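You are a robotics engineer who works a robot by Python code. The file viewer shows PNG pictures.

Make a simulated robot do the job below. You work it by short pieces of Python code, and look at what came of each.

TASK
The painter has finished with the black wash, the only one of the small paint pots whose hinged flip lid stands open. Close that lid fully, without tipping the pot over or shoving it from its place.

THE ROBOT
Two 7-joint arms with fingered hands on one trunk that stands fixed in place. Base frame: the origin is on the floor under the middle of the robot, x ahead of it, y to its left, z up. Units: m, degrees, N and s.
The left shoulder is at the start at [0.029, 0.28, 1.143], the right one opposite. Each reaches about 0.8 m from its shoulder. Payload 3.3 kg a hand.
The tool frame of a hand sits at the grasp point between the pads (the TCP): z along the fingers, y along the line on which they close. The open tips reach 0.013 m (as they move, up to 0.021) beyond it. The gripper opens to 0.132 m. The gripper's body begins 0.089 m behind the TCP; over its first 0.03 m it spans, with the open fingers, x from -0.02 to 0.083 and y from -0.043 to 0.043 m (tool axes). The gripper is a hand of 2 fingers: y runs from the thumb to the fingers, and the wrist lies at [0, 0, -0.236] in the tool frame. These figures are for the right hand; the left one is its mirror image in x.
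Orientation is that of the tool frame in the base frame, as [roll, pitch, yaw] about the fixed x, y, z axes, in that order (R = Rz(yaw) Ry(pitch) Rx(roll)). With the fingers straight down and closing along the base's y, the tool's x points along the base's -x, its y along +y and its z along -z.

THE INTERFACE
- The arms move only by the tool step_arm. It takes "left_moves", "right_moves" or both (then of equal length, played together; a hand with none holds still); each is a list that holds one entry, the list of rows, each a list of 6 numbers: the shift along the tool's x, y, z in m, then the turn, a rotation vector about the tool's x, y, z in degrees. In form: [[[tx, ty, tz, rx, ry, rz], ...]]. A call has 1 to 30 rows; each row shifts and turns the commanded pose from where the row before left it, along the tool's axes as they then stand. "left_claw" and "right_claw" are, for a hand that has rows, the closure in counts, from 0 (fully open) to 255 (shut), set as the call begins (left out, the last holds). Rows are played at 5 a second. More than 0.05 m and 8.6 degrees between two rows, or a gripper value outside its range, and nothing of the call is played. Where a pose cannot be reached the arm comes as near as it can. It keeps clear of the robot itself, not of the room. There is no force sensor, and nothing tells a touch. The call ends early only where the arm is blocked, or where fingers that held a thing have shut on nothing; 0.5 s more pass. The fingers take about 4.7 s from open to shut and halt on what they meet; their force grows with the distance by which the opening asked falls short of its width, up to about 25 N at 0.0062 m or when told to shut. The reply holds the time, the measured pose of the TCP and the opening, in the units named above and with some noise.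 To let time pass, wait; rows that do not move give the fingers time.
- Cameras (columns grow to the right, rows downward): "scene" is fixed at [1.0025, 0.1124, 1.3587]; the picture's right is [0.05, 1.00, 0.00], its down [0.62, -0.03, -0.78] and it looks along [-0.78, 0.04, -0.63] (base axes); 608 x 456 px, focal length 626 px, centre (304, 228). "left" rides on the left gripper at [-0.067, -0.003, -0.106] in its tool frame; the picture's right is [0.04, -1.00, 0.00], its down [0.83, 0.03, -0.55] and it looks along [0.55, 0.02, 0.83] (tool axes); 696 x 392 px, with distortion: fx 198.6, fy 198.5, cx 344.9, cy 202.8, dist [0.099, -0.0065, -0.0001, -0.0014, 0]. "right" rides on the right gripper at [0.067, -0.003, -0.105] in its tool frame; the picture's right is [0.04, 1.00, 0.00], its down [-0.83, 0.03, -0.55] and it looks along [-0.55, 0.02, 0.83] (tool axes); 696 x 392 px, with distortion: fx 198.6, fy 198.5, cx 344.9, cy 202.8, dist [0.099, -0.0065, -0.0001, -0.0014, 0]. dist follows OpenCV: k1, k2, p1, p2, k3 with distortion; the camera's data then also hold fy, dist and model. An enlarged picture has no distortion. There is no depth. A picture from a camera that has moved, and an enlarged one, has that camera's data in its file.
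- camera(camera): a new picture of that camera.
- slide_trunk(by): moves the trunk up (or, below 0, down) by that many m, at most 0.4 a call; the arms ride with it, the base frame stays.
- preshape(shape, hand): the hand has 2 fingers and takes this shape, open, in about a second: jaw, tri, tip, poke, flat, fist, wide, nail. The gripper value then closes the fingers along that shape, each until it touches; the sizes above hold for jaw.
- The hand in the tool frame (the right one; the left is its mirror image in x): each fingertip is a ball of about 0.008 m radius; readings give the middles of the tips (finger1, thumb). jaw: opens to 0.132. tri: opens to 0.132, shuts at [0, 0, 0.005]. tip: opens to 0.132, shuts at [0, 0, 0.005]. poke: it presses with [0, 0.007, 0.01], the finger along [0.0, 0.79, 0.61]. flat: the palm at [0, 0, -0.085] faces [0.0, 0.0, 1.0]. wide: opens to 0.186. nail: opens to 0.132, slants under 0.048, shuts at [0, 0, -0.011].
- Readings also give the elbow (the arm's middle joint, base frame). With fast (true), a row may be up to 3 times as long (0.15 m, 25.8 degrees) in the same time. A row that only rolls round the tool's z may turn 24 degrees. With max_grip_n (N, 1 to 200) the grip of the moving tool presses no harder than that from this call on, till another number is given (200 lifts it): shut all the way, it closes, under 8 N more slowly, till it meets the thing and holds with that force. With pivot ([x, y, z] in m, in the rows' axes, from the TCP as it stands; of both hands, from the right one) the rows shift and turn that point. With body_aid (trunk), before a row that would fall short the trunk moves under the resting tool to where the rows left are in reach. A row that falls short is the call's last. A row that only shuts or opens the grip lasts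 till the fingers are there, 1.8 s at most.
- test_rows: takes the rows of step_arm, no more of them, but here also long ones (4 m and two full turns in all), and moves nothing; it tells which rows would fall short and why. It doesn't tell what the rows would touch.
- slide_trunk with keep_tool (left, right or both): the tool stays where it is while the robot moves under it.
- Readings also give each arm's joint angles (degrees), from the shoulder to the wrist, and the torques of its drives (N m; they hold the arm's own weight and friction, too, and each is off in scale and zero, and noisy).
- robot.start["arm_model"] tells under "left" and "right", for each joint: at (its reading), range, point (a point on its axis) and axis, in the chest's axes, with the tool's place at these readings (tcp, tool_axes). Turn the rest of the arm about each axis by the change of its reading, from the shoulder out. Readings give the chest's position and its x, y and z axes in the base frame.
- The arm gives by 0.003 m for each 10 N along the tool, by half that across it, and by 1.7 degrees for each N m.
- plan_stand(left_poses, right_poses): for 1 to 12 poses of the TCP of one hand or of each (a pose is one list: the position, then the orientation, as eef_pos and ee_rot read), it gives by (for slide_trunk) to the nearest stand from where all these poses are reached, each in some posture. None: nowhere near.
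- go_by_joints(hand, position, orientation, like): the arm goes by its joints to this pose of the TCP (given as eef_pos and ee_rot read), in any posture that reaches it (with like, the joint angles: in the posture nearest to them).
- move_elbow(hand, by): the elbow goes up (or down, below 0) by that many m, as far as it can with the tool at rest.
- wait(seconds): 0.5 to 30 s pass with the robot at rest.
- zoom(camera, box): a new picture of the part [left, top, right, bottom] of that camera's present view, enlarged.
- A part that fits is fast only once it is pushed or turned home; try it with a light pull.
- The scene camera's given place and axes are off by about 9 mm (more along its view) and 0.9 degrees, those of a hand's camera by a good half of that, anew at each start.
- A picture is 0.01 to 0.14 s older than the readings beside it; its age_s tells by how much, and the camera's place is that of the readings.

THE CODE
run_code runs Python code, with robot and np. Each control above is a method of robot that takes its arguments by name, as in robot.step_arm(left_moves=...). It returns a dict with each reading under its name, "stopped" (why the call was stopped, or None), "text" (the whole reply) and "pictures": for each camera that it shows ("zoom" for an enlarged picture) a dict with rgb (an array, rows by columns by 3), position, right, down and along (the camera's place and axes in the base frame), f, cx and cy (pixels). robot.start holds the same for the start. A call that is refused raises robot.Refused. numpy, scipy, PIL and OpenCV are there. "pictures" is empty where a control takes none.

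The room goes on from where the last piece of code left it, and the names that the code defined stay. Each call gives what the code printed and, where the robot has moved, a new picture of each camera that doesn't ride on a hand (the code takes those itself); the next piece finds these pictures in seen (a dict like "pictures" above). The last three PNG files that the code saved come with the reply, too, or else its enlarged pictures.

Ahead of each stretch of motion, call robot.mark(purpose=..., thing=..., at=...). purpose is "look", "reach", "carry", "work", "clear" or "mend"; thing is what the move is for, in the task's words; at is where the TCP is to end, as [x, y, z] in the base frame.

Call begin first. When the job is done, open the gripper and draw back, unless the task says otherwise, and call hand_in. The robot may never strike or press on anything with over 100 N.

Request:
begin()

```text
The code runs in /workdir/runs/start0.
clock: 0.0
left_eef_pos: [0.4516, 0.3743, 1.0592]
left_ee_rot: [-180.0, -0.1, -180.0]
left_opening: 0.1318
left_shape: jaw
left_fingertips: [[-0.0001, 0.0736, 0.005], [0.0003, -0.0742, 0.0043]]
left_joint angles: [140.6, 21.8, -145.0, 65.5, -83.7, 52.1, -155.6]
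left_joint torques: [13.5, -1.59, 1.86, -4.82, -0.05, -0.04, 0.03]
left_elbow: [0.2321, 0.3718, 1.3314]
right_eef_pos: [0.395, -0.1076, 1.0404]
right_ee_rot: [-179.8, 0.0, -180.0]
right_opening: 0.1319
right_shape: jaw
right_fingertips: [[0.0002, 0.0743, 0.0049], [0.0005, -0.0745, 0.005]]
right_joint angles: [133.3, 4.3, -106.8, 82.0, -83.7, 41.9, 73.9]
right_joint torques: [11.97, 2.03, 2.43, -2.0, 0.08, -0.07, -0.08]
right_elbow: [0.256, -0.2756, 1.3274]
trunk travel left (down, up): [-0.425, 0.336]
chest position: [0.0139, 0.0015, 1.1421]
chest axes: [[0.9989, 0.0003, -0.0462], [-0.0004, 1.0, -0.001], [0.0462, 0.0011, 0.9989]]
at 0 s; pictures: scene
```

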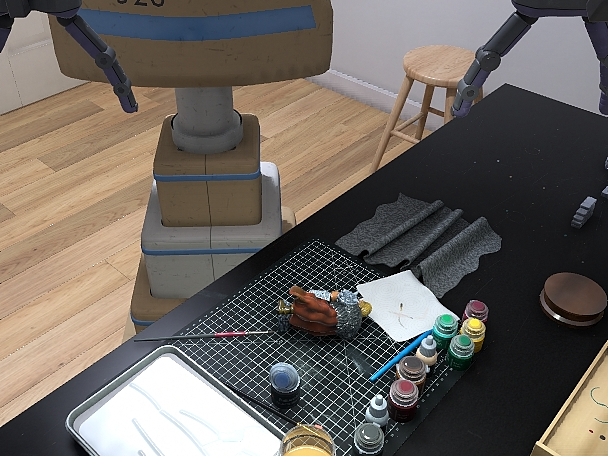

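```python
from PIL import Image
import json
print({k:v for k,v in robot.start.items() if k not in('pictures','text')})
def save(p,name): Image.fromarray(p['rgb']).save(name)
def meta(p): return {k:v for k,v in p.items() if k!='rgb'}
z=robot.zoom(camera='scene',box=[235,340,335,415]); p=z['pictures']['zoom']; save(p,'z1.png'); print(meta(p),p['rgb'].shape); Z1=p
l=robot.camera(camera='left')['pictures']['left']; save(l,'l.png'); print(meta(l))
r=robot.camera(camera='right')['pictures']['right']; save(r,'r.png'); print(meta(r))
print(meta(robot.start['pictures']['scene']))
```

```text
{'stopped': None, 'clock': 0.0, 'left_eef_pos': [0.4516, 0.3743, 1.0592], 'left_ee_rot': [-180.0, -0.1, -180.0], 'left_opening': 0.1318, 'left_shape': 'jaw', 'left_fingertips': [[-0.0001, 0.0736, 0.005], [0.0003, -0.0742, 0.0043]], 'left_joint angles': [140.6, 21.8, -145.0, 65.5, -83.7, 52.1, -155.6], 'left_joint torques': [13.5, -1.59, 1.86, -4.82, -0.05, -0.04, 0.03], 'left_elbow': [0.2321, 0.3718, 1.3314], 'right_eef_pos': [0.395, -0.1076, 1.0404], 'right_ee_rot': [-179.8, 0.0, -180.0], 'right_opening': 0.1319, 'right_shape': 'jaw', 'right_fingertips': [[0.0002, 0.0743, 0.0049], [0.0005, -0.0745, 0.005]], 'right_joint angles': [133.3, 4.3, -106.8, 82.0, -83.7, 41.9, 73.9], 'right_joint torques': [11.97, 2.03, 2.43, -2.0, 0.08, -0.07, -0.08], 'right_elbow': [0.256, -0.2756, 1.3274], 'trunk travel left (down, up)': [-0.425, 0.336], 'chest position': [0.0139, 0.0015, 1.1421], 'chest axes': [[0.9989, 0.0003, -0.0462], [-0.0004, 1.0, -0.001], [0.0462, 0.0011, 0.9989]], 'arm_model': {'left': {'at': [140.61, 21.79, -144.97, 65.48, -83.71, 52.14, -155.64], 'range': [[-66.0, 170.0], [-23.0, 147.0], [-147.0, 147.0], [2.0, 144.0], [-84.0, 84.0], [-115.0, 115.0], [-172.0, 172.0]], 'point': [[0.0152,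 0.213, 0.001], [0.0152, 0.279, 0.0011], [0.0664, 0.3114, 0.064], [0.2077, 0.3719, 0.2009], [0.4006, 0.3222, 0.2193], [0.4257, 0.3731, 0.1771], [0.4284, 0.3732, 0.1222]], 'axis': [[0.0, -1.0, -0.001], [-0.7755, -0.0007, 0.6314], [-0.5863, -0.3705, -0.7204], [0.2531, 0.761, -0.5974], [-0.214, -0.5581, -0.8017], [-0.91, 0.4122, -0.044], [-0.0489, -0.0013, 0.9988]], 'slides': [False, False, False, False, False, False, False], 'tcp': [0.4373, 0.3734, -0.0589], 'tool_axes': [[-0.9988, -0.0002, -0.0489], [-0.0003, 1.0, 0.0013], [0.0489, 0.0013, -0.9988]]}, 'right': {'at': [133.25, 4.27, -106.83, 82.01, -83.74, 41.87, 73.87], 'range': [[-66.0, 170.0], [-23.0, 147.0], [-147.0, 147.0], [2.0, 144.0], [-84.0, 84.0], [-115.0, 115.0], [-172.0, 172.0]], 'point': [[0.0152, -0.2153, 0.0006], [0.0153, -0.2814, 0.0005], [0.0785, -0.288, 0.0605], [0.233, -0.2763, 0.1958], [0.3215, -0.097, 0.2032], [0.3694, -0.11, 0.1528], [0.3721, -0.11, 0.0979]], 'axis': [[0.0, -1.0, -0.001], [0.6882, 0.0008, -0.7255], [0.7235, -0.0752, 0.6862], [-0.6431, 0.2879, 0.7096], [0.6816, -0.2072, 0.7018], [0.2769, 0.9608, 0.0147], [0.0495, 0.001, -0.9988]], 'slides': [False, False, False, False, False, False, False], 'tcp': [0.3811, -0.1098, -0.0832], 'tool_axes': [[-0.9988, -0.0005, -0.0495], [-0.0005, 1.0, 0.001], [0.0495, 0.001, -0.9988]]}}}
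{'position': array([1.0025, 0.1124, 1.3587]), 'right': array([0.0503, 0.9987, 0.    ]), 'down': array([ 0.6248, -0.0314, -0.7802]), 'along': array([-0.7792,  0.0392, -0.6256]), 'f': 3808.7, 'cx': 419.5, 'cy': -681.0, 'age_s': 0.069} (456, 608, 3)
{'position': array([0.5185, 0.3722, 1.167 ]), 'right': array([-0.0393, -0.9992,  0.0012]), 'down': array([-0.832 ,  0.0334,  0.5539]), 'along': array([-0.5535,  0.0208, -0.8325]), 'f': 198.6, 'cx': 344.9, 'cy': 202.8, 'fy': 198.5, 'dist': array([ 0.099 , -0.0065, -0.0001, -0.0014,  0.    ]), 'model': 'radial', 'age_s': 0.024}
{'position': array([ 0.3285, -0.1106,  1.1441]), 'right': array([-4.240e-02,  9.991e-01, -9.000e-04]), 'down': array([0.8329, 0.0358, 0.5522]), 'along': array([ 0.5517,  0.0227, -0.8338]), 'f': 198.6, 'cx': 344.9, 'cy': 202.8, 'fy': 198.5, 'dist': array([ 0.099 , -0.0065, -0.0001, -0.0014,  0.    ]), 'model': 'radial', 'age_s': 0.035}
{'position': array([1.0025, 0.1124, 1.3587]), 'right': array([0.0503, 0.9987, 0.    ]), 'down': array([ 0.6248, -0.0314, -0.7802]), 'along': array([-0.7792,  0.0392, -0.6256]), 'f': 626.4, 'cx': 304.0, 'cy': 228.0, 'age_s': 0.069}
at 0 s; pictures: z1.png, l.png, r.png
```

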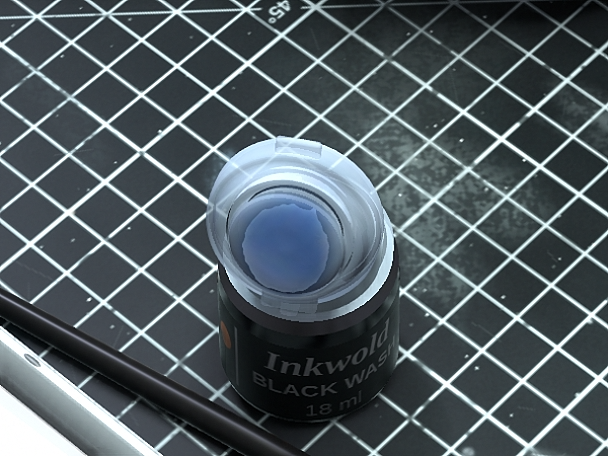

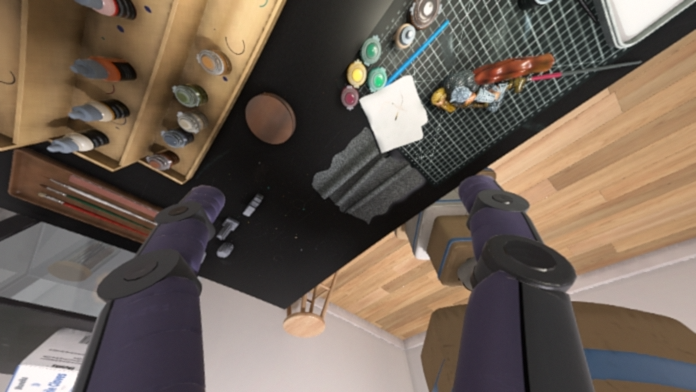

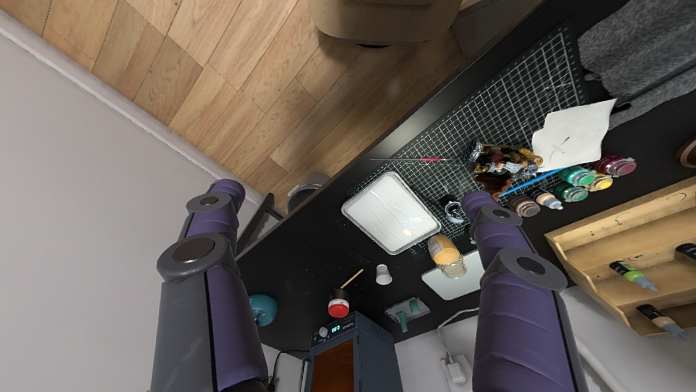

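```python
Z2=robot.zoom(camera='right',box=[420,180,490,235])['pictures']['zoom']; save(Z2,'z2.png'); print(meta(Z2),Z2['rgb'].shape)
Z3=robot.zoom(camera='left',box=[490,0,600,60])['pictures']['zoom']; save(Z3,'z3.png'); print(meta(Z3))
Z4=robot.zoom(camera='right',box=[340,110,640,300])['pictures']['zoom']; save(Z4,'z4.png'); print(meta(Z4))
```

```text
{'position': array([ 0.3285, -0.1106,  1.1441]), 'right': array([-4.240e-02,  9.991e-01, -9.000e-04]), 'down': array([0.8329, 0.0358, 0.5522]), 'along': array([ 0.5517,  0.0227, -0.8338]), 'f': 1426.3, 'cx': -417.1, 'cy': 161.5, 'age_s': 0.035} (390, 696, 3)
{'position': array([0.5185, 0.3722, 1.167 ]), 'right': array([-0.0393, -0.9992,  0.0012]), 'down': array([-0.832 ,  0.0334,  0.5539]), 'along': array([-0.5535,  0.0208, -0.8325]), 'f': 1351.6, 'cx': -856.9, 'cy': 1239.5, 'age_s': 0.024}
{'position': array([ 0.3285, -0.1106,  1.1441]), 'right': array([-4.240e-02,  9.991e-01, -9.000e-04]), 'down': array([0.8329, 0.0358, 0.5522]), 'along': array([ 0.5517,  0.0227, -0.8338]), 'f': 415.8, 'cx': 82.9, 'cy': 190.3, 'age_s': 0.035}
at 0 s; pictures: z2.png, z3.png, z4.png
```

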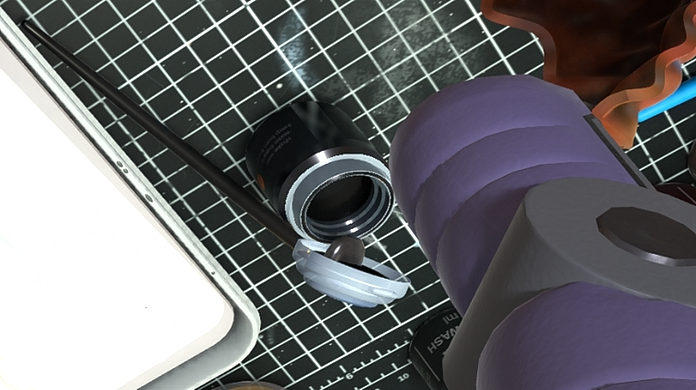

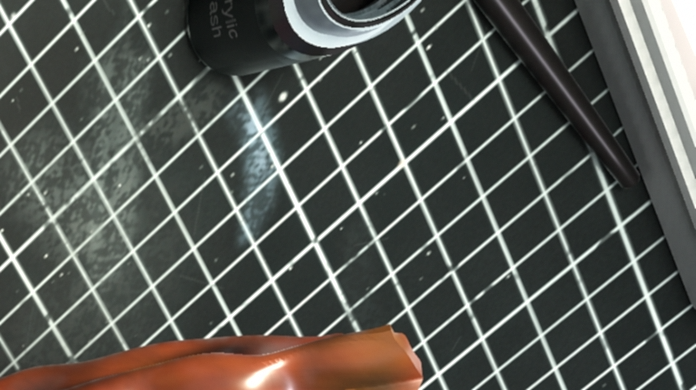

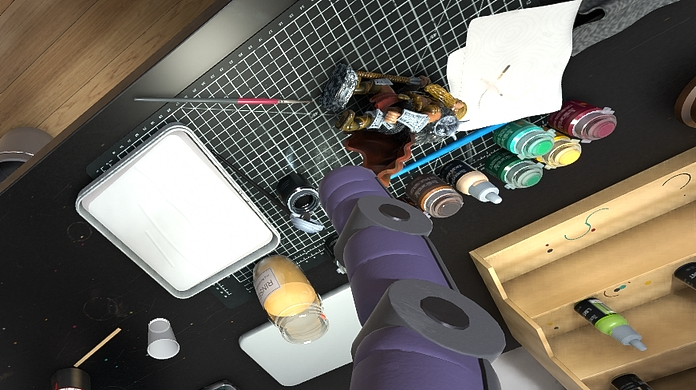

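```python
def ray(p,u,v):
    d=p['along']+p['right']*(u-p['cx'])/p['f']+p['down']*(v-p['cy'])/p.get('fy',p['f'])
    return np.array(p['position']),d/np.linalg.norm(d)
def tri(*rs):
    A=np.zeros((3,3));b=np.zeros(3)
    for o,d in rs:
        M=np.eye(3)-np.outer(d,d);A+=M;b+=M@o
    x=np.linalg.solve(A,b)
    return x,[float(np.linalg.norm(np.cross(x-o,d))) for o,d in rs]
def onz(p,u,v,z):
    o,d=ray(p,u,v); return o+d*(z-o[2])/d[2]
def proj(p,X):
    X=np.atleast_2d(X)-p['position']; zc=X@p['along']
    return np.c_[p['cx']+p['f']*(X@p['right'])/zc,p['cy']+p.get('fy',p['f'])*(X@p['down'])/zc]
np.set_printoptions(precision=4,suppress=True)
print('brush end',tri(ray(Z2,22,22),ray(Z3,630,183)))
print('mouth',tri(ray(Z2,345,202),ray(Z1,305,237)))
print('hinge?',tri(ray(Z2,340,245),ray(Z1,290,303)))
print('lid tab',tri(ray(Z2,362,280),ray(Z1,298,145)))
Z5=robot.zoom(camera='scene',box=[254,355,316,410])['pictures']['zoom']; save(Z5,'z5.png')
Z6=robot.zoom(camera='right',box=[432,190,476,228])['pictures']['zoom']; save(Z6,'z6.png')
Z7=robot.zoom(camera='scene',box=[250,270,500,456])['pictures']['zoom']; save(Z7,'z7.png')
print(meta(Z5),meta(Z6),meta(Z7))
```

```text
brush end (array([0.5296, 0.0268, 0.767 ]), [0.006575195943965199, 0.006575195943965007])
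mouth (array([0.5638, 0.1189, 0.7974]), [0.006225274360320276, 0.006225274360320387])
hinge? (array([0.5783, 0.1181, 0.7998]), [0.008927360975117883, 0.008927360975117895])
lid tab (array([0.5691, 0.1155, 0.8274]), [0.003157684606462399, 0.00315768460646242])
{'position': array([1.0025, 0.1124, 1.3587]), 'right': array([0.0503, 0.9987, 0.    ]), 'down': array([ 0.6248, -0.0314, -0.7802]), 'along': array([-0.7792,  0.0392, -0.6256]), 'f': 5193.6, 'cx': 461.5, 'cy': -1052.9, 'age_s': 0.069} {'position': array([ 0.3285, -0.1106,  1.1441]), 'right': array([-0.0424,  0.9991, -0.0009]), 'down': array([0.8329, 0.0358, 0.5522]), 'along': array([ 0.5517,  0.0227, -0.8338]), 'f': 2072.0, 'cx': -758.1, 'cy': 131.4, 'age_s': 0.035} {'position': array([1.0025, 0.1124, 1.3587]), 'right': array([0.0503, 0.9987, 0.    ]), 'down': array([ 0.6248, -0.0314, -0.7802]), 'along': array([-0.7792,  0.0392, -0.6256]), 'f': 1523.5, 'cx': 131.3, 'cy': -98.5, 'age_s': 0.069}
at 0 s; pictures: z5.png, z6.png, z7.png
```

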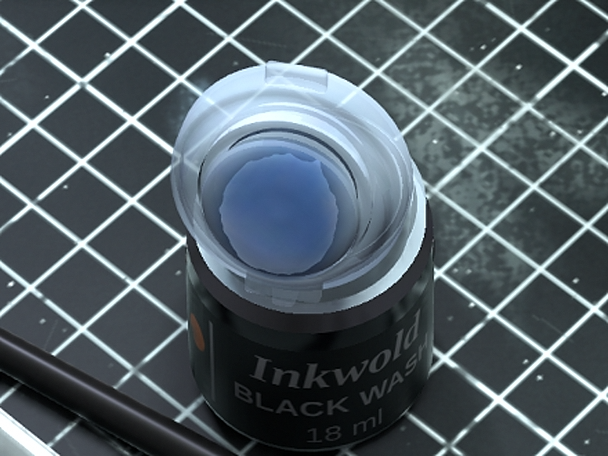

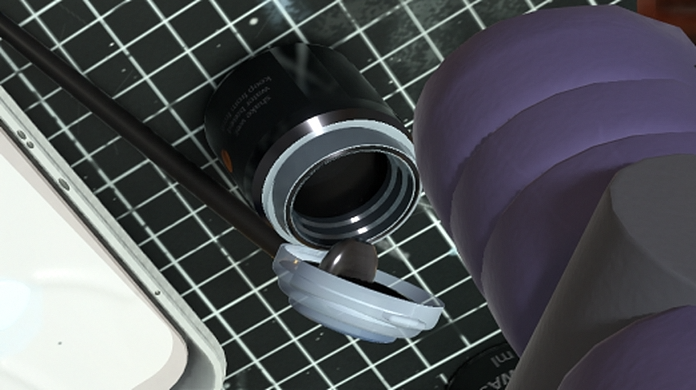

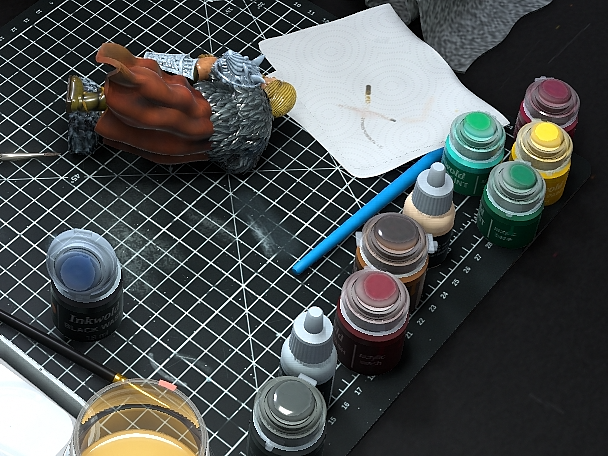

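```python
import cv2
def zoom(c,box): return robot.zoom(camera=c,box=[int(b) for b in box])['pictures']['zoom']
S_t=[zoom('scene',[x,y,x+140,y+105]) for x in (130,250,370) for y in (235,295,351)]
R_t=[zoom('right',[x,y,x+110,y+62]) for x in (350,440,530) for y in (25,75,125,175,225)]
L_t=[zoom('left',[x,y,x+124,y+70]) for x in (330,430,530) for y in (0,60,120)]
def ortho(ps,z,x0=0.38,x1=0.70,y0=-0.06,y1=0.36,res=0.0004):
    xs=np.arange(x0,x1,res);ys=np.arange(y0,y1,res)
    X,Y=np.meshgrid(xs,ys,indexing='ij');P=np.c_[X.ravel(),Y.ravel(),np.full(X.size,z)]
    out=np.zeros(X.shape+(3,),np.uint8)
    for p in ps:
        uv=proj(p,P).astype(np.float32)-0.5;h,w=p['rgb'].shape[:2]
        u=uv[:,0].reshape(X.shape);v=uv[:,1].reshape(X.shape)
        m=(u>1)&(u<w-2)&(v>1)&(v<h-2)
        im=cv2.remap(p['rgb'],u,v,cv2.INTER_LINEAR);out[m]=im[m]
    return out
for n,t in (('s',S_t),('r',R_t),('l',L_t)):
    Image.fromarray(ortho(t,0.76)).save(f'o_{n}.png')
```

```text
at 0 s; pictures: o_s.png, o_r.png, o_l.png
```

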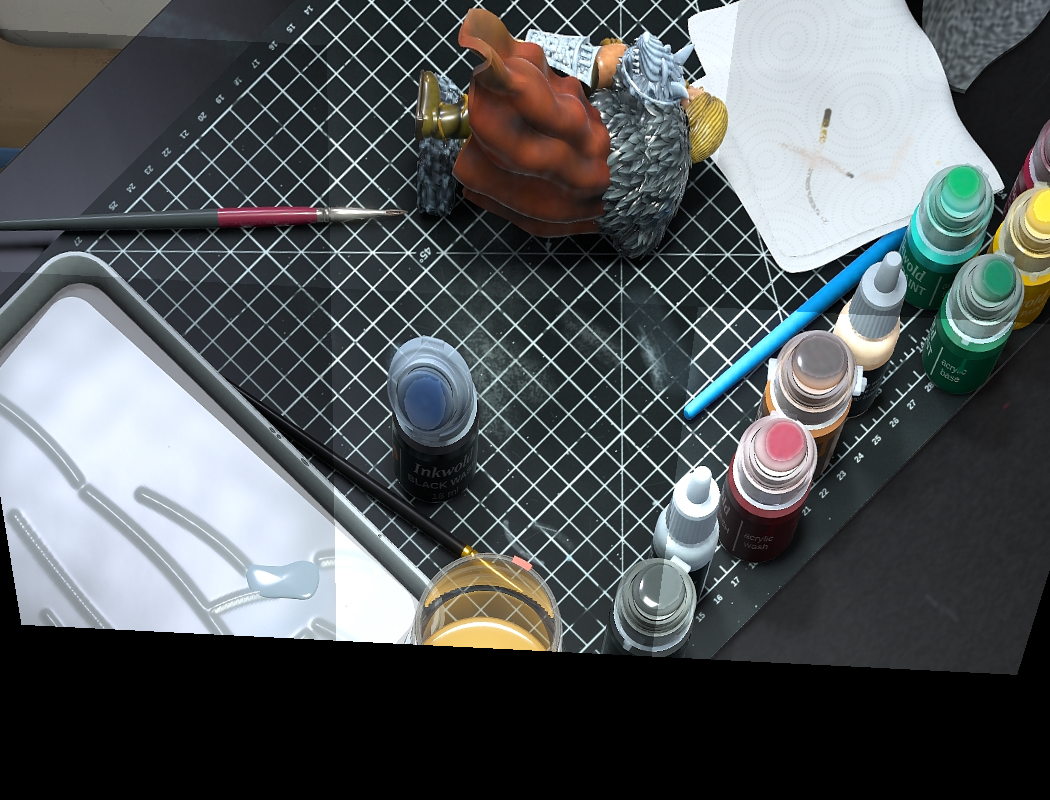

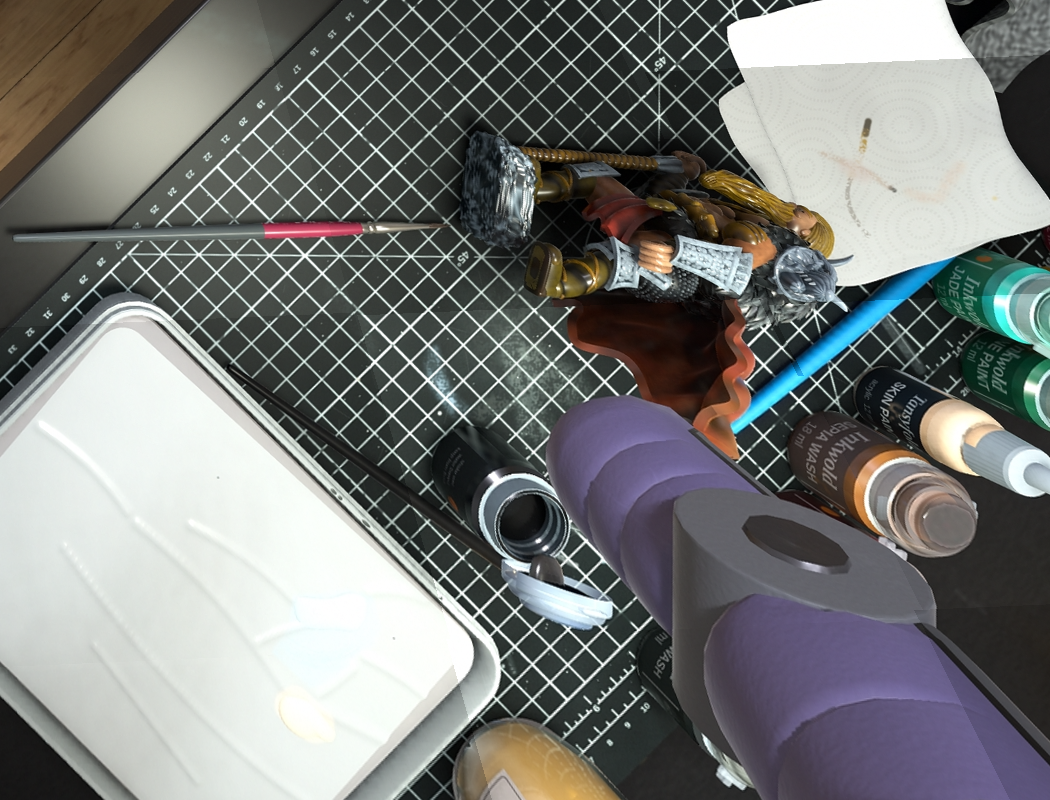

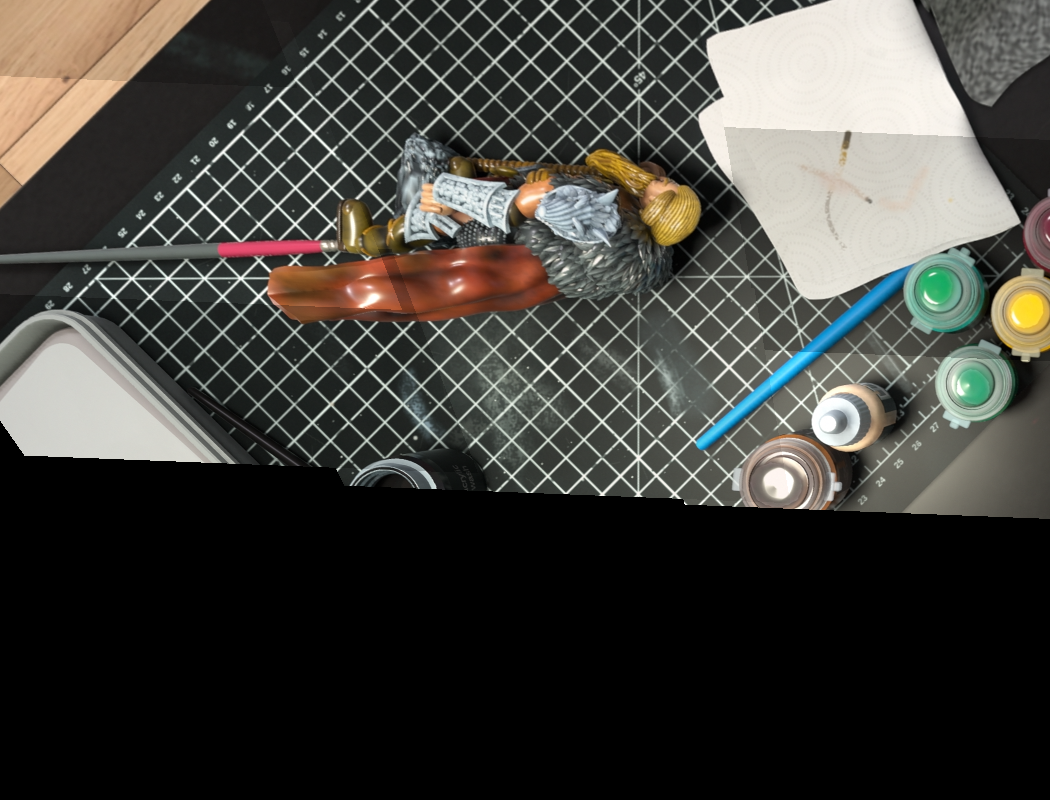

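```python
from scipy import ndimage as ndi
from scipy.optimize import least_squares
from scipy.spatial.transform import Rotation as Rot
def crossings(im,thr=0.55):
    g=cv2.cvtColor(im,cv2.COLOR_RGB2GRAY).astype(np.float32)
    k=10;yy,xx=np.mgrid[-k:k+1,-k:k+1]
    T=np.maximum(np.exp(-((xx-yy)/2**.5)**2/2/1.2**2),np.exp(-((xx+yy)/2**.5)**2/2/1.2**2)).astype(np.float32)
    c=cv2.matchTemplate(g,T,cv2.TM_CCOEFF_NORMED)
    m=(c==ndi.maximum_filter(c,13))&(c>thr)
    pts=[]
    for v,u in zip(*np.nonzero(m)):
        if 0<v<c.shape[0]-1 and 0<u<c.shape[1]-1:
            du=0.5*(c[v,u-1]-c[v,u+1])/(c[v,u-1]-2*c[v,u]+c[v,u+1]);dv=0.5*(c[v-1,u]-c[v+1,u])/(c[v-1,u]-2*c[v,u]+c[v+1,u])
            pts.append((u+k+du,v+k+dv))
    return np.array(pts)
def index(pts,origin,sp=24.5):
    B=np.array([[1,1],[-1,1]])/2**.5*sp  # rows: i dir, j dir (u,v)
    ij=(pts-origin)@np.linalg.inv(B)
    d=np.linalg.norm(pts-origin,axis=1)
    near=d<130
    off=np.angle(np.exp(2j*np.pi*ij[near]).mean(0))/2/np.pi
    print('offset',off)
    return ij,d
O={n:ortho(t,0.76) for n,t in (('s',S_t),('r',R_t),('l',L_t))}
org={'s':(622,253),'r':(659,257),'l':(639,277)}
C={}
for n in O:
    pts=crossings(O[n],0.7);print(n,len(pts));C[n]=(pts,)+index(pts,np.array(org[n]))
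```

```text
s 273
offset [0.0345 0.0746]
r 301
offset [-0.0523  0.0923]
l 296
offset [0.0396 0.0235]
at 0 s; pictures: none, as the robot has not moved
```

```python
def grow(pts,ij,d):
    sel=d<100;idx=np.round(ij)
    for rad in (150,200,260,330,420,600,900):
        H,_=cv2.findHomography(pts[sel],idx[sel],cv2.RANSAC,0.08)
        q=cv2.perspectiveTransform(pts[None].astype(np.float64),H)[0];idx=np.round(q)
        sel=(d<rad)&(np.abs(q-idx).max(1)<0.1)
    return pts[sel],idx[sel],np.abs(q-idx)[sel].std()
cams={'s':S_t[0],'r':R_t[0],'l':L_t[0]}
obs={}
for n in C:
    pts,idx,e=grow(*C[n]);print(n,len(pts),e)
    P=np.c_[0.38+pts[:,1]*0.0004,-0.06+pts[:,0]*0.0004,np.full(len(pts),0.76)]
    c=cams[n];Rc=np.c_[c['right'],c['down'],c['along']];Q=(P-c['position'])@Rc
    obs[n]=(Q[:,:2]/Q[:,2:],idx)
def matpts(m,idx):
    x,y,z,a,s=m
    ei=np.array([np.cos(a),np.sin(a),0]);ej=np.array([np.sin(a),-np.cos(a),0])
    return np.array([x,y,z])+s*(idx[:,:1]*ei+idx[:,1:]*ej)
sig={'s':(0.006,0.006,0.009,0.6),'r':(0.003,0.003,0.004,0.33),'l':(0.003,0.003,0.004,0.33)}
def corr(c,e):
    Rc=np.c_[c['right'],c['down'],c['along']]
    return np.array(c['position'])+Rc@e[:3],Rc@Rot.from_rotvec(e[3:]).as_matrix()
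def res(v,ssig):
    out=[[(v[4]-0.01)/ssig]]
    for k,n in enumerate('srl'):
        e=v[5+6*k:11+6*k];o,Rc=corr(cams[n],e);Q=(matpts(v[:5],obs[n][1])-o)@Rc
        out.append(((Q[:,:2]/Q[:,2:]-obs[n][0])/0.001).ravel())
        out.append(e[:3]/np.array(sig[n][:3]));out.append(e[3:]/np.radians(sig[n][3]))
    return np.concatenate(out)
v0=np.r_[0.485,0.195,0.755,np.pi/4,0.01,np.zeros(18)]
for ssig in (1e-3,1e-6):
    s=least_squares(res,v0,args=(ssig,),x_scale=0.01);v=s.x
    sd=np.sqrt(np.diag(np.linalg.inv(s.jac.T@s.jac)))
    print(v[:3],np.degrees(v[3]),v[4],s.cost,sd[:5])
    for k,n in enumerate('srl'): print(n,v[5+6*k:8+6*k],np.degrees(v[8+6*k:11+6*k]))
E={n:v[5+6*k:11+6*k] for k,n in enumerate('srl')};MAT=v[:5]
def fix(p,n):
    o,Rc=corr(p,E[n]);q=dict(p);q.update(position=o,right=Rc[:,0],down=Rc[:,1],along=Rc[:,2]);return q
print('brush end',tri(ray(fix(Z2,'r'),22,22),ray(fix(Z3,'l'),630,183)))
```

```text
s 273 0.0030091021796919853
Traceback (most recent call last):
  File "code6", line 12, in <module>
    pts,idx,e=grow(*C[n]);print(n,len(pts),e)
              ~~~~^^^^^^^
  File "code6", line 5, in grow
    H,_=cv2.findHomography(pts[sel],idx[sel],cv2.RANSAC,0.08)
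        ~~~~~~~~~~~~~~~~~~^^^^^^^^^^^^^^^^^^^^^^^^^^^^^^^^^^^
cv2.error: OpenCV(4.12.0) /io/opencv/modules/calib3d/src/fundam.cpp:390: error: (-28:Unknown error code -28) The input arrays should have at least 4 corresponding point sets to calculate Homography in function 'findHomography'
at 0 s; pictures: none, as the robot has not moved
```

```python
def grow(pts,ij,d):
    sel=d<200;idx=np.round(ij)
    for rad in (230,260,330,420,600,900):
        H,_=cv2.findHomography(pts[sel],idx[sel],cv2.RANSAC,0.08)
        q=cv2.perspectiveTransform(pts[None].astype(np.float64),H)[0];idx=np.round(q)
        sel=(d<rad)&(np.abs(q-idx).max(1)<0.1)
    return pts[sel],idx[sel],np.abs(q-idx)[sel].std()
cams={'s':S_t[0],'r':R_t[0],'l':L_t[0]}
obs={}
for n in C:
    pts,idx,e=grow(*C[n]);print(n,len(pts),e)
    P=np.c_[0.38+pts[:,1]*0.0004,-0.06+pts[:,0]*0.0004,np.full(len(pts),0.76)]
    c=cams[n];Rc=np.c_[c['right'],c['down'],c['along']];Q=(P-c['position'])@Rc
    obs[n]=(Q[:,:2]/Q[:,2:],idx)
def matpts(m,idx):
    x,y,z,a,s=m
    ei=np.array([np.cos(a),np.sin(a),0]);ej=np.array([np.sin(a),-np.cos(a),0])
    return np.array([x,y,z])+s*(idx[:,:1]*ei+idx[:,1:]*ej)
sig={'s':(0.006,0.006,0.009,0.6),'r':(0.003,0.003,0.004,0.33),'l':(0.003,0.003,0.004,0.33)}
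def corr(c,e):
    Rc=np.c_[c['right'],c['down'],c['along']]
    return np.array(c['position'])+Rc@e[:3],Rc@Rot.from_rotvec(e[3:]).as_matrix()
def res(v,ssig):
    out=[[(v[4]-0.01)/ssig]]
    for k,n in enumerate('srl'):
        e=v[5+6*k:11+6*k];o,Rc=corr(cams[n],e);Q=(matpts(v[:5],obs[n][1])-o)@Rc
        out.append(((Q[:,:2]/Q[:,2:]-obs[n][0])/0.001).ravel())
        out.append(e[:3]/np.array(sig[n][:3]));out.append(e[3:]/np.radians(sig[n][3]))
    return np.concatenate(out)
v0=np.r_[0.485,0.195,0.755,np.pi/4,0.01,np.zeros(18)]
for ssig in (1e-3,1e-6):
    s=least_squares(res,v0,args=(ssig,),x_scale=0.01);v=s.x
    sd=np.sqrt(np.diag(np.linalg.inv(s.jac.T@s.jac)))
    print(v[:3],np.degrees(v[3]),v[4],s.cost,sd[:5])
    for k,n in enumerate('srl'): print(n,v[5+6*k:8+6*k],np.degrees(v[8+6*k:11+6*k]))
E={n:v[5+6*k:11+6*k] for k,n in enumerate('srl')};MAT=v[:5]
def fix(p,n):
    o,Rc=corr(p,E[n]);q=dict(p);q.update(position=o,right=Rc[:,0],down=Rc[:,1],along=Rc[:,2]);return q
print('brush end',tri(ray(fix(Z2,'r'),22,22),ray(fix(Z3,'l'),630,183)))
```

```text
s 273 0.0030091021796919853
r 298 0.0035224220639236215
l 296 0.0035074708071275236
[0.4829 0.2016 0.7627] 44.77098182989631 0.009996532975132349 18.908991999183623 [0.0022 0.0021 0.0036 0.0033 0.0001]
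s [ 0.0025 -0.0032  0.0029] [-0.1924  0.7686 -0.2274]
r [-0.002   0.0036 -0.0019] [ 0.1801  0.0752 -0.1859]
l [-0.0012 -0.0004  0.0066] [-0.5433 -0.3344  0.2694]
[0.4829 0.2016 0.7625] 44.770725466419464 0.0099999993231725 18.91016536430777 [0.0022 0.002  0.0024 0.0033 0.    ]
s [ 0.0025 -0.0032  0.0027] [-0.1926  0.7688 -0.2272]
r [-0.0021  0.0035 -0.002 ] [ 0.1801  0.075  -0.1857]
l [-0.0013 -0.0004  0.0066] [-0.5433 -0.3346  0.2696]
brush end (array([0.5258, 0.0286, 0.7643]), [1.1266911360449606e-05, 1.126691136049382e-05])
at 0 s; pictures: none, as the robot has not moved
```

```python
A=fix(Z5,'s');B=fix(Z6,'r')
def up(p,name,k=2): Image.fromarray(p['rgb']).resize((p['rgb'].shape[1]*k,p['rgb'].shape[0]*k),Image.LANCZOS).save(name)
def gam(p,g=0.6):
    q=dict(p);q['rgb']=(255*(p['rgb']/255.)**g).astype(np.uint8);return q
up(gam(A),'a.png');up(gam(B),'b.png')
Z8=zoom('right',[505,185,549,223]);up(Z8,'c.png')
print('mouth',tri(ray(B,355,197),ray(A,305,215)))
```

```text
mouth (array([0.5673, 0.1271, 0.7959]), [0.0014442978210699466, 0.001444297821070005])
at 0 s; pictures: a.png, b.png, c.png
```

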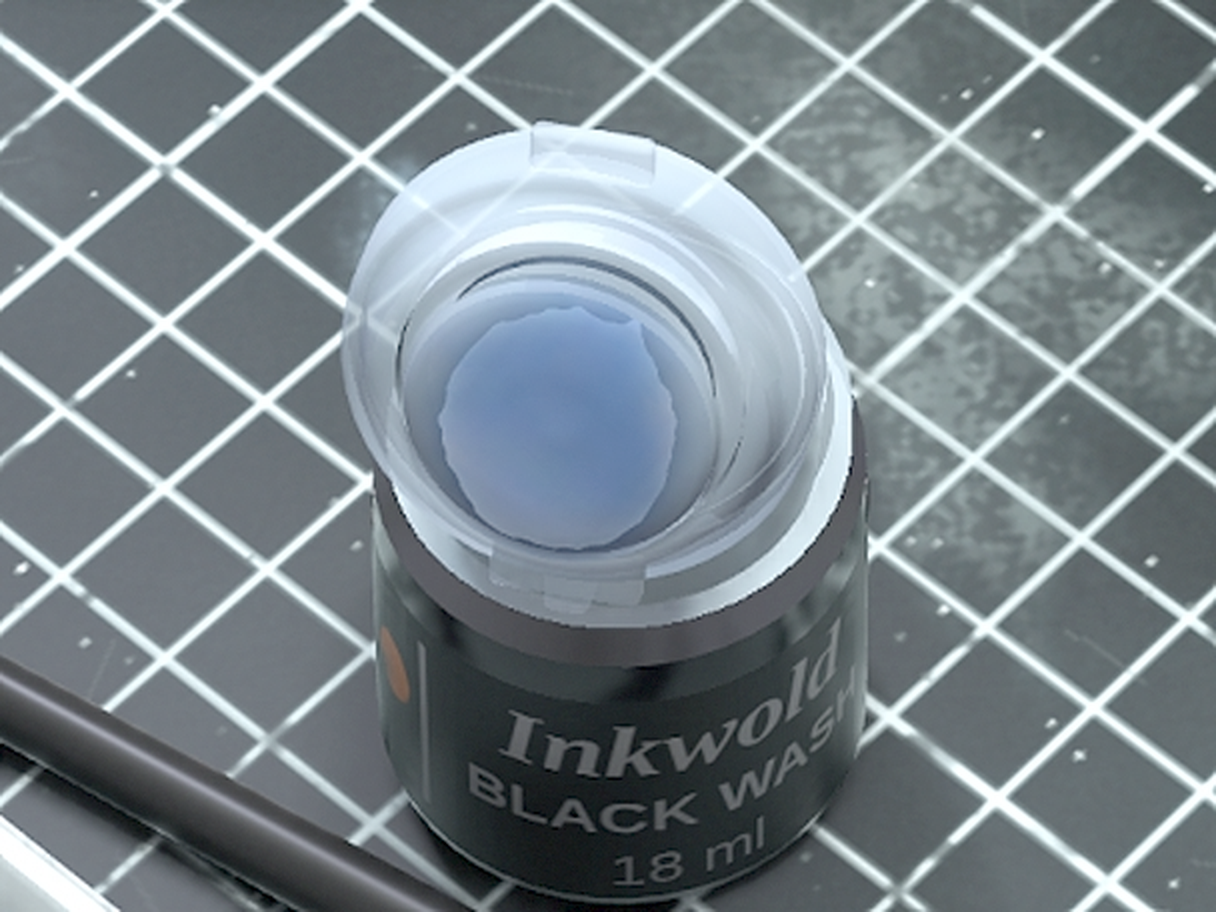

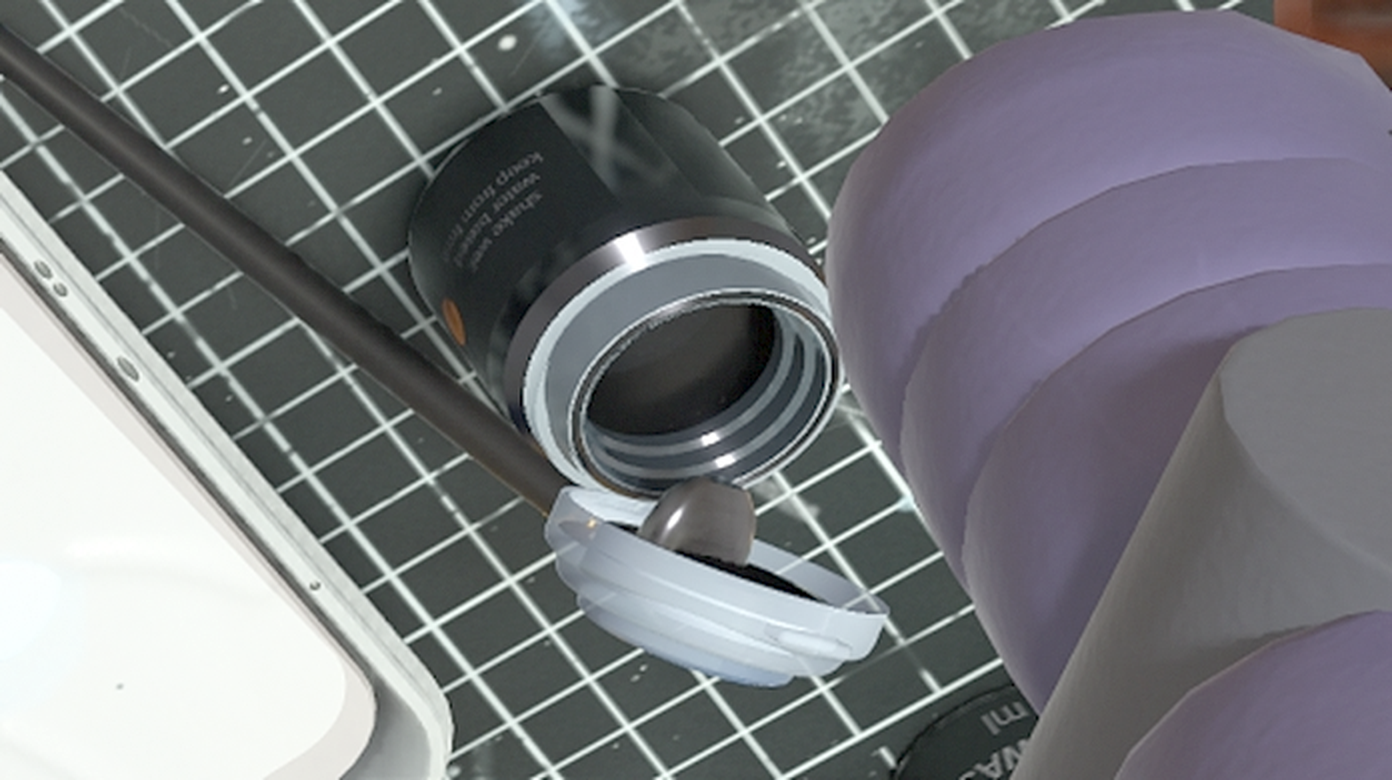

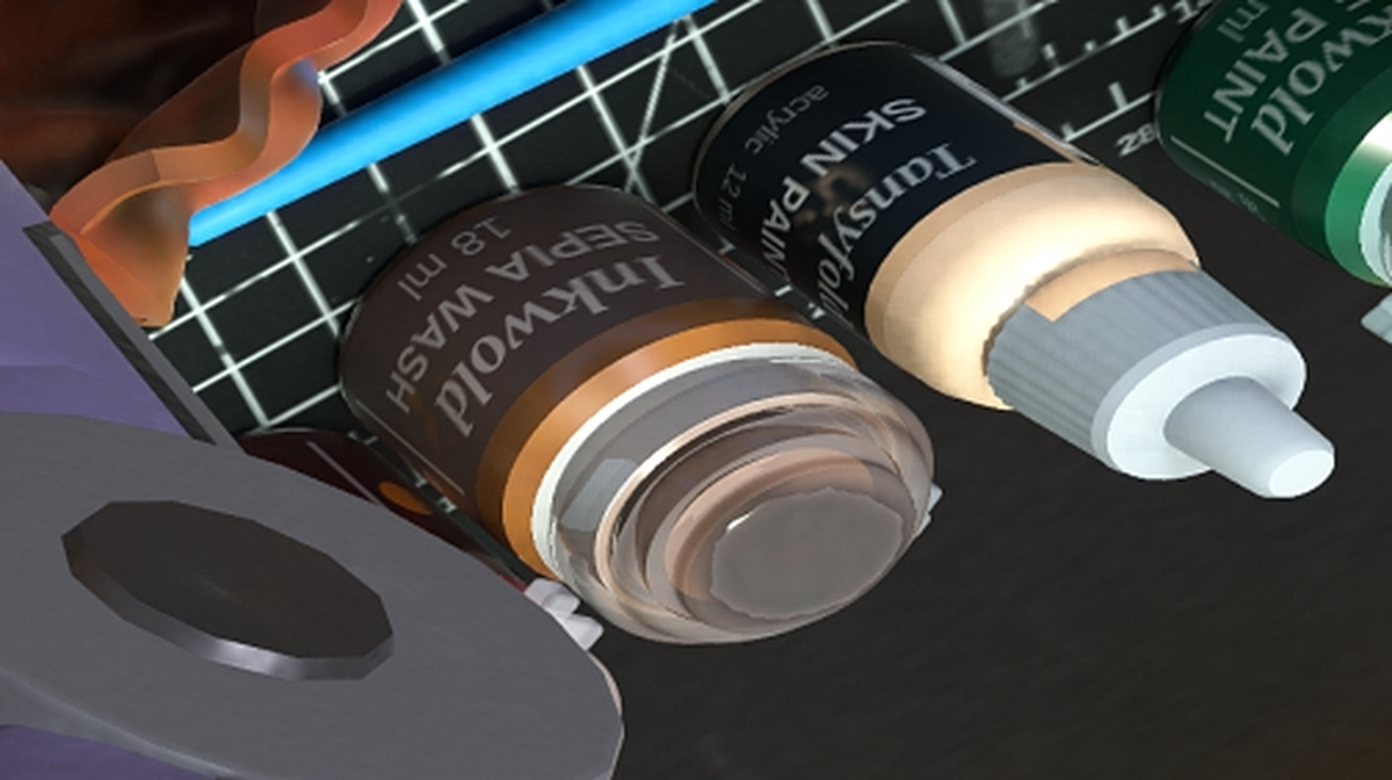

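```python
ZM=MAT[2]
th=np.linspace(0,2*np.pi,721)
def circ(c,r,e1=np.array([1,0,0.]),e2=np.array([0,1,0.])): return np.array(c)+r*(np.cos(th)[:,None]*e1+np.sin(th)[:,None]*e2)
def cd(p,Cc,pts,k=2):
    uv=proj(p,Cc);pts=np.array(pts)/k
    a=uv[:-1];b=uv[1:];out=[]
    for q in pts:
        t=np.clip(((q-a)*(b-a)).sum(1)/((b-a)**2).sum(1),0,1);out.append(np.linalg.norm(a+t[:,None]*(b-a)-q,axis=1).min())
    return np.array(out)
def rp(v):
    x,y,rb,zc,rc,zr,rr,zs=v
    return np.r_[cd(A,circ([x,y,ZM+0.001],rb),[(430,835),(500,878),(620,903),(740,878),(820,820)])*.3,
     cd(A,circ([x,y,zc],rc),[(400,520),(450,578),(520,615),(610,628),(700,615),(780,568),(840,490),(853,420)]),
     cd(A,circ([x,y,zs],rb),[(380,520),(440,605),(520,650),(620,667),(720,648),(810,585),(862,490)]),
     cd(B,circ([x,y,zc],rc),[(525,390),(560,312),(630,262),(720,239),(790,258),(825,290)]),
     cd(B,circ([x,y,zr],rr),[(572,420),(600,350),(670,303),(750,288),(815,312),(840,365),(815,430),(750,477),(650,497),(590,470)]),
     cd(B,circ([x,y,ZM+0.001],rb),[(410,240),(440,165),(510,110),(600,85),(670,100)])*.3]
s=least_squares(rp,[0.563,0.125,0.016,0.795,0.015,0.80,0.013,0.792],x_scale=0.001,diff_step=1e-5);print(s.x,s.cost);PV=s.x
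print('tab',tri(ray(A,595/2,150/2),ray(B,805/2,642/2)))
print('dot',tri(ray(A,558/2,428/2),ray(B,735/2,672/2)))
def lidax(az,ang):
    h=np.array([np.cos(az),np.sin(az),0]);a=np.array([-np.sin(az),np.cos(az),0]);u=-h*np.cos(ang)+np.array([0,0,1])*np.sin(ang);n=h*np.sin(ang)+np.array([0,0,1])*np.cos(ang)
    return h,a,u,n
def rl(v):
    h,a,u,n=lidax(v[4],v[5]);Cc=circ(v[:3],v[3],a,u);D=circ(v[:3]+n*v[6],v[7],a,u)
    return np.r_[cd(A,Cc,[(370,235),(440,160),(520,128),(680,150),(750,200),(810,290),(828,380)]),cd(B,Cc,[(560,490),(620,490),(760,540),(840,575),(886,610),(850,612),(760,585),(640,540)]),
      cd(A,D,[(440,410),(480,335),(560,308),(640,330),(678,420),(650,505),(560,548),(475,510)]),cd(B,D,[(700,672),(740,683),(780,685)])]
s=least_squares(rl,[0.578,0.122,0.813,0.015,-0.25,1.6,0.011,0.007],x_scale=[.001]*4+[.1,.1,.001,.001],diff_step=1e-5);LV=s.x;print(LV,np.degrees(LV[4:6]),s.cost)
def overlay(p,curves,name,k=2,g=0.7):
    im=cv2.resize(gam(p,g)['rgb'],None,fx=k,fy=k,interpolation=cv2.INTER_CUBIC)
    for c in curves: cv2.polylines(im,[((proj(p,c)*k)*16).astype(np.int32)],False,(255,0,0),1,cv2.LINE_AA,4)
    Image.fromarray(im).save(name)
x,y,rb,zc,rc,zr,rr,zs=PV;h,a,u,n=lidax(LV[4],LV[5])
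curves=[circ([x,y,ZM],rb),circ([x,y,zs],rb),circ([x,y,zc],rc),circ([x,y,zr],rr),circ(LV[:3],LV[3],a,u),circ(LV[:3]+n*LV[6],LV[7],a,u)]
overlay(A,curves,'a.png');overlay(B,curves,'b.png')
for z in (0.795,0.797,0.799): print('hinge',onz(A,567/2,585/2,z),onz(A,490/2,570/2,z),onz(A,645/2,590/2,z))
```

```text
[0.5659 0.1264 0.0165 0.7926 0.0157 0.7982 0.0133 0.7897] 17.656592464125104
tab (array([0.5726, 0.1248, 0.8302]), [0.0002677993268403746, 0.0002677993268403566])
dot (array([0.5849, 0.124 , 0.82  ]), [0.002177644511113984, 0.0021776445111140433])
[ 0.5755  0.125   0.812   0.0162 -0.3686  1.0209  0.0109  0.0081] [-21.1196  58.4959] 233.94598132176898
hinge [0.5798 0.1226 0.795 ] [0.5783 0.1176 0.795 ] [0.5804 0.1277 0.795 ]
hinge [0.5812 0.1226 0.797 ] [0.5798 0.1176 0.797 ] [0.5819 0.1277 0.797 ]
hinge [0.5827 0.1226 0.799 ] [0.5813 0.1176 0.799 ] [0.5834 0.1276 0.799 ]
at 0 s; pictures: a.png, b.png
```

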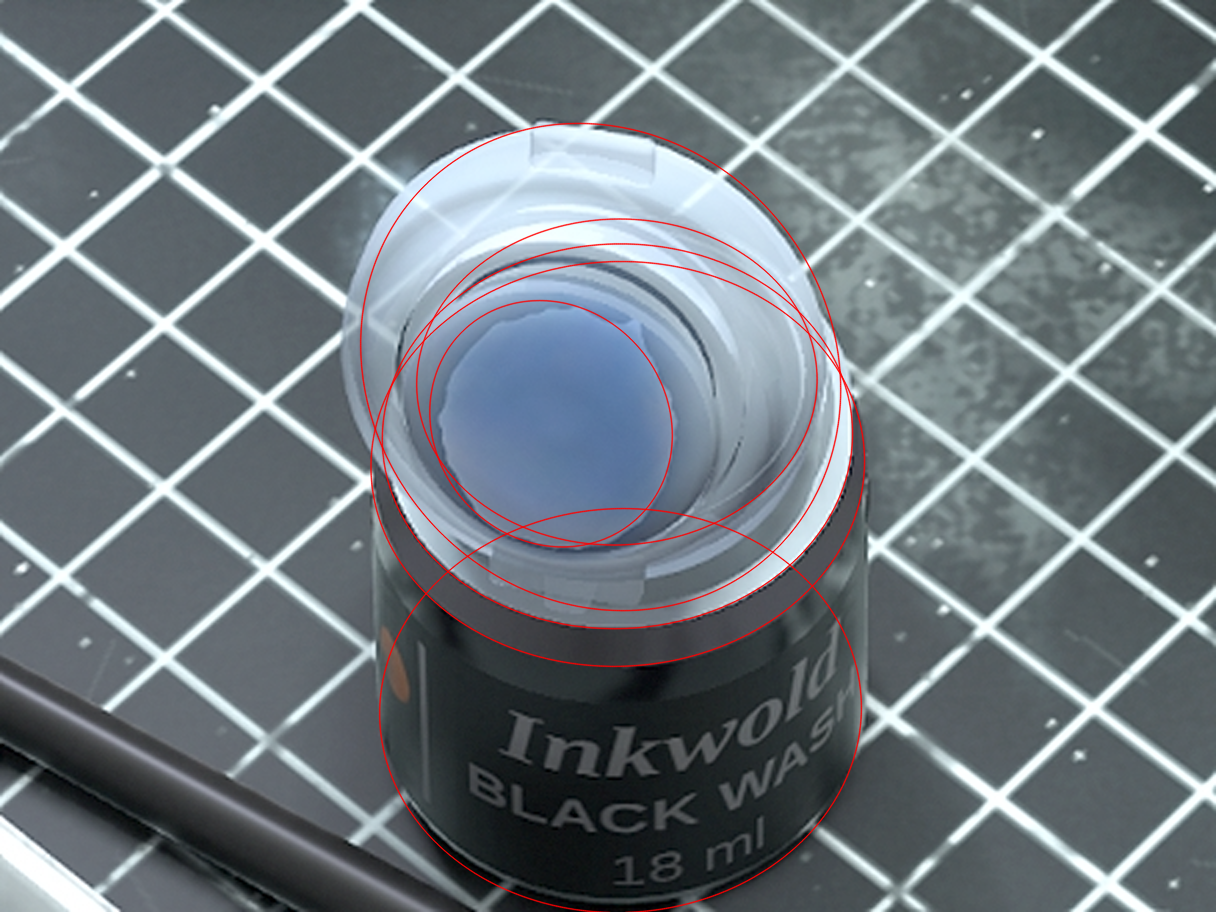

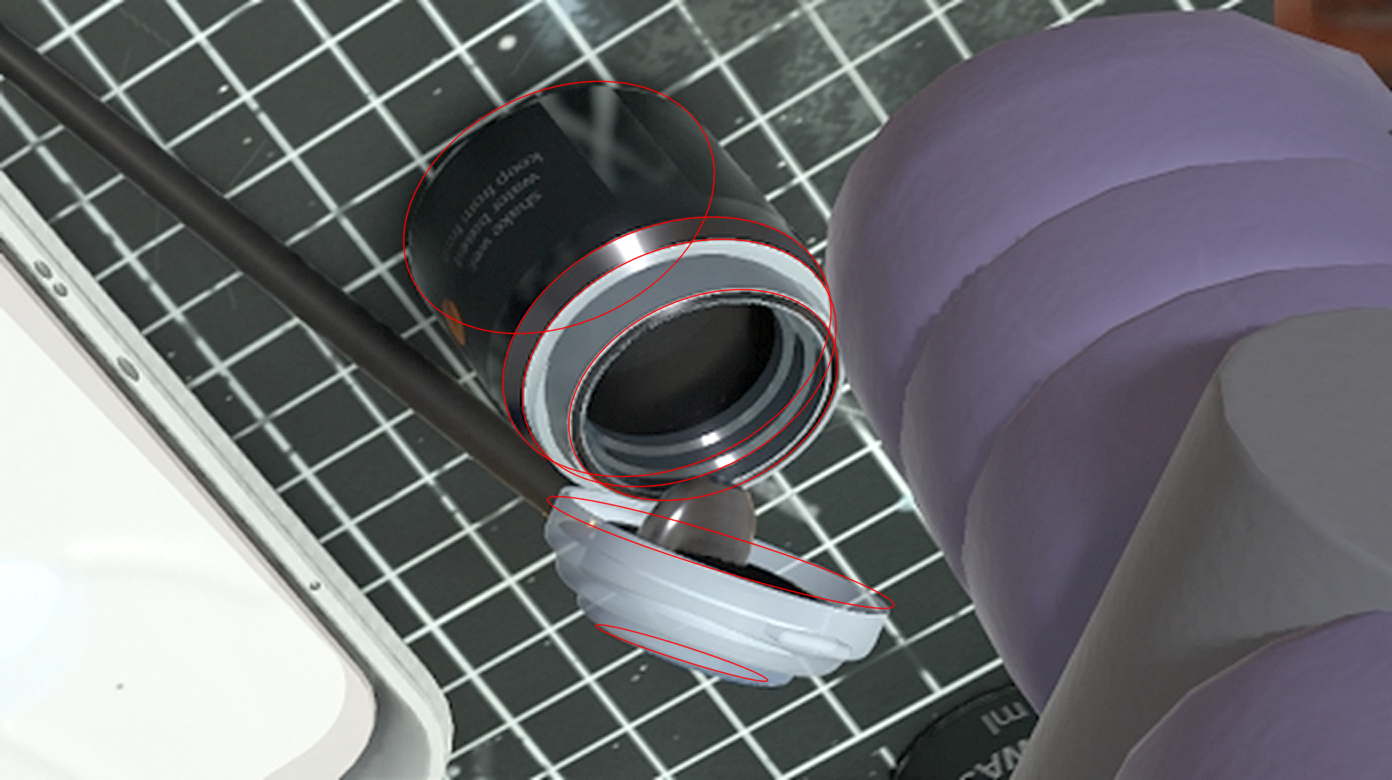

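```python
POT=np.array([PV[0],PV[1],0.])
def lidframe(az,ang,rh,zh):
    h,a,u,n=lidax(az,ang);return POT+h*rh+[0,0,zh],h,a,u,n
def rl(v):
    az,ang,rh,zh,n0,r0,n1,r1=v
    Hh,h,a,u,n=lidframe(az,ang,rh,zh);Cc=circ(Hh+u*rh+n*n0,r0,a,u);D=circ(Hh+u*rh+n*n1,r1,a,u)
    return np.r_[cd(A,Cc,[(370,235),(440,160),(520,128),(680,150),(750,200),(810,290),(828,380)]),cd(B,Cc,[(560,490),(620,490),(760,540),(840,575),(886,610),(850,612),(760,585),(640,540)]),
      cd(A,D,[(440,410),(480,335),(560,308),(640,330),(678,420),(650,505),(560,548),(475,510)]),cd(B,D,[(700,672),(740,683),(780,685)])]
best=None
for ang in (1.1,1.2,1.3):
    s=least_squares(rl,[-0.24,ang,0.017,0.797,-0.002,0.0157,0.01,0.008],x_scale=[.1,.1]+[.001]*6,diff_step=1e-5)
    print(np.degrees(s.x[:2]),s.x[2:],s.cost)
    if best is None or s.cost<best.cost: best=s
LV=best.x
Z7f=fix(Z7,'s');Z8f=fix(Z8,'r');Z4f=fix(Z4,'r')
print('sepia top',tri(ray(Z7f,396,230),ray(Z8f,808/2,552/2)))
print('skin tip',tri(ray(Z7f,438,167),ray(Z8f,1303/2,473/2)))
print('cape tip',tri(ray(Z7f,105,45),ray(Z8f,150/2,322/2)))
for z in (0.82,0.84,0.85,0.86): print(z,'jar',onz(Z4f,304,322,z),onz(Z7f,72,445,z),onz(Z7f,208,445,z),onz(Z7f,140,380,z))
print('dropper tip',onz(Z7f,315,313,0.825))
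a1=zoom('scene',[0,0,180,135]);save(a1,'a.png');a2=zoom('scene',[428,0,608,135]);save(a2,'b.png')
a3=zoom('right',[400,215,510,290]);save(a3,'c.png')
```

```text
[-12.8986  71.0511] [-0.0502  0.8467  0.0447  0.0155  0.0557  0.0084] 102.37810477826346
[-12.8984  71.0466] [ 0.0538  0.7724 -0.0296  0.0155 -0.0186  0.0084] 102.37804736700406
[-12.8986  71.0493] [0.0029 0.8088 0.0068 0.0155 0.0177 0.0084] 102.37805855784308
sepia top (array([0.5591, 0.2684, 0.8067]), [0.00020083359186250134, 0.0002008335918624838])
skin tip (array([0.537 , 0.2903, 0.8234]), [0.00021752251835400045, 0.00021752251835420973])
cape tip (array([0.4978, 0.1372, 0.8697]), [0.0008484191057334961, 0.00084841910573335])
0.82 jar [0.7208 0.1681 0.82  ] [0.6682 0.1173 0.82  ] [0.671  0.1704 0.82  ] [0.6405 0.1457 0.82  ]
0.84 jar [0.697 0.151 0.84 ] [0.6805 0.1172 0.84  ] [0.6831 0.1684 0.84  ] [0.6538 0.1446 0.84  ]
0.85 jar [0.685  0.1424 0.85  ] [0.6866 0.1172 0.85  ] [0.6892 0.1674 0.85  ] [0.6604 0.144  0.85  ]
0.86 jar [0.6731 0.1339 0.86  ] [0.6927 0.1172 0.86  ] [0.6952 0.1663 0.86  ] [0.6671 0.1434 0.86  ]
dropper tip [0.6154 0.2207 0.825 ]
at 0 s; pictures: a.png, b.png, c.png
```

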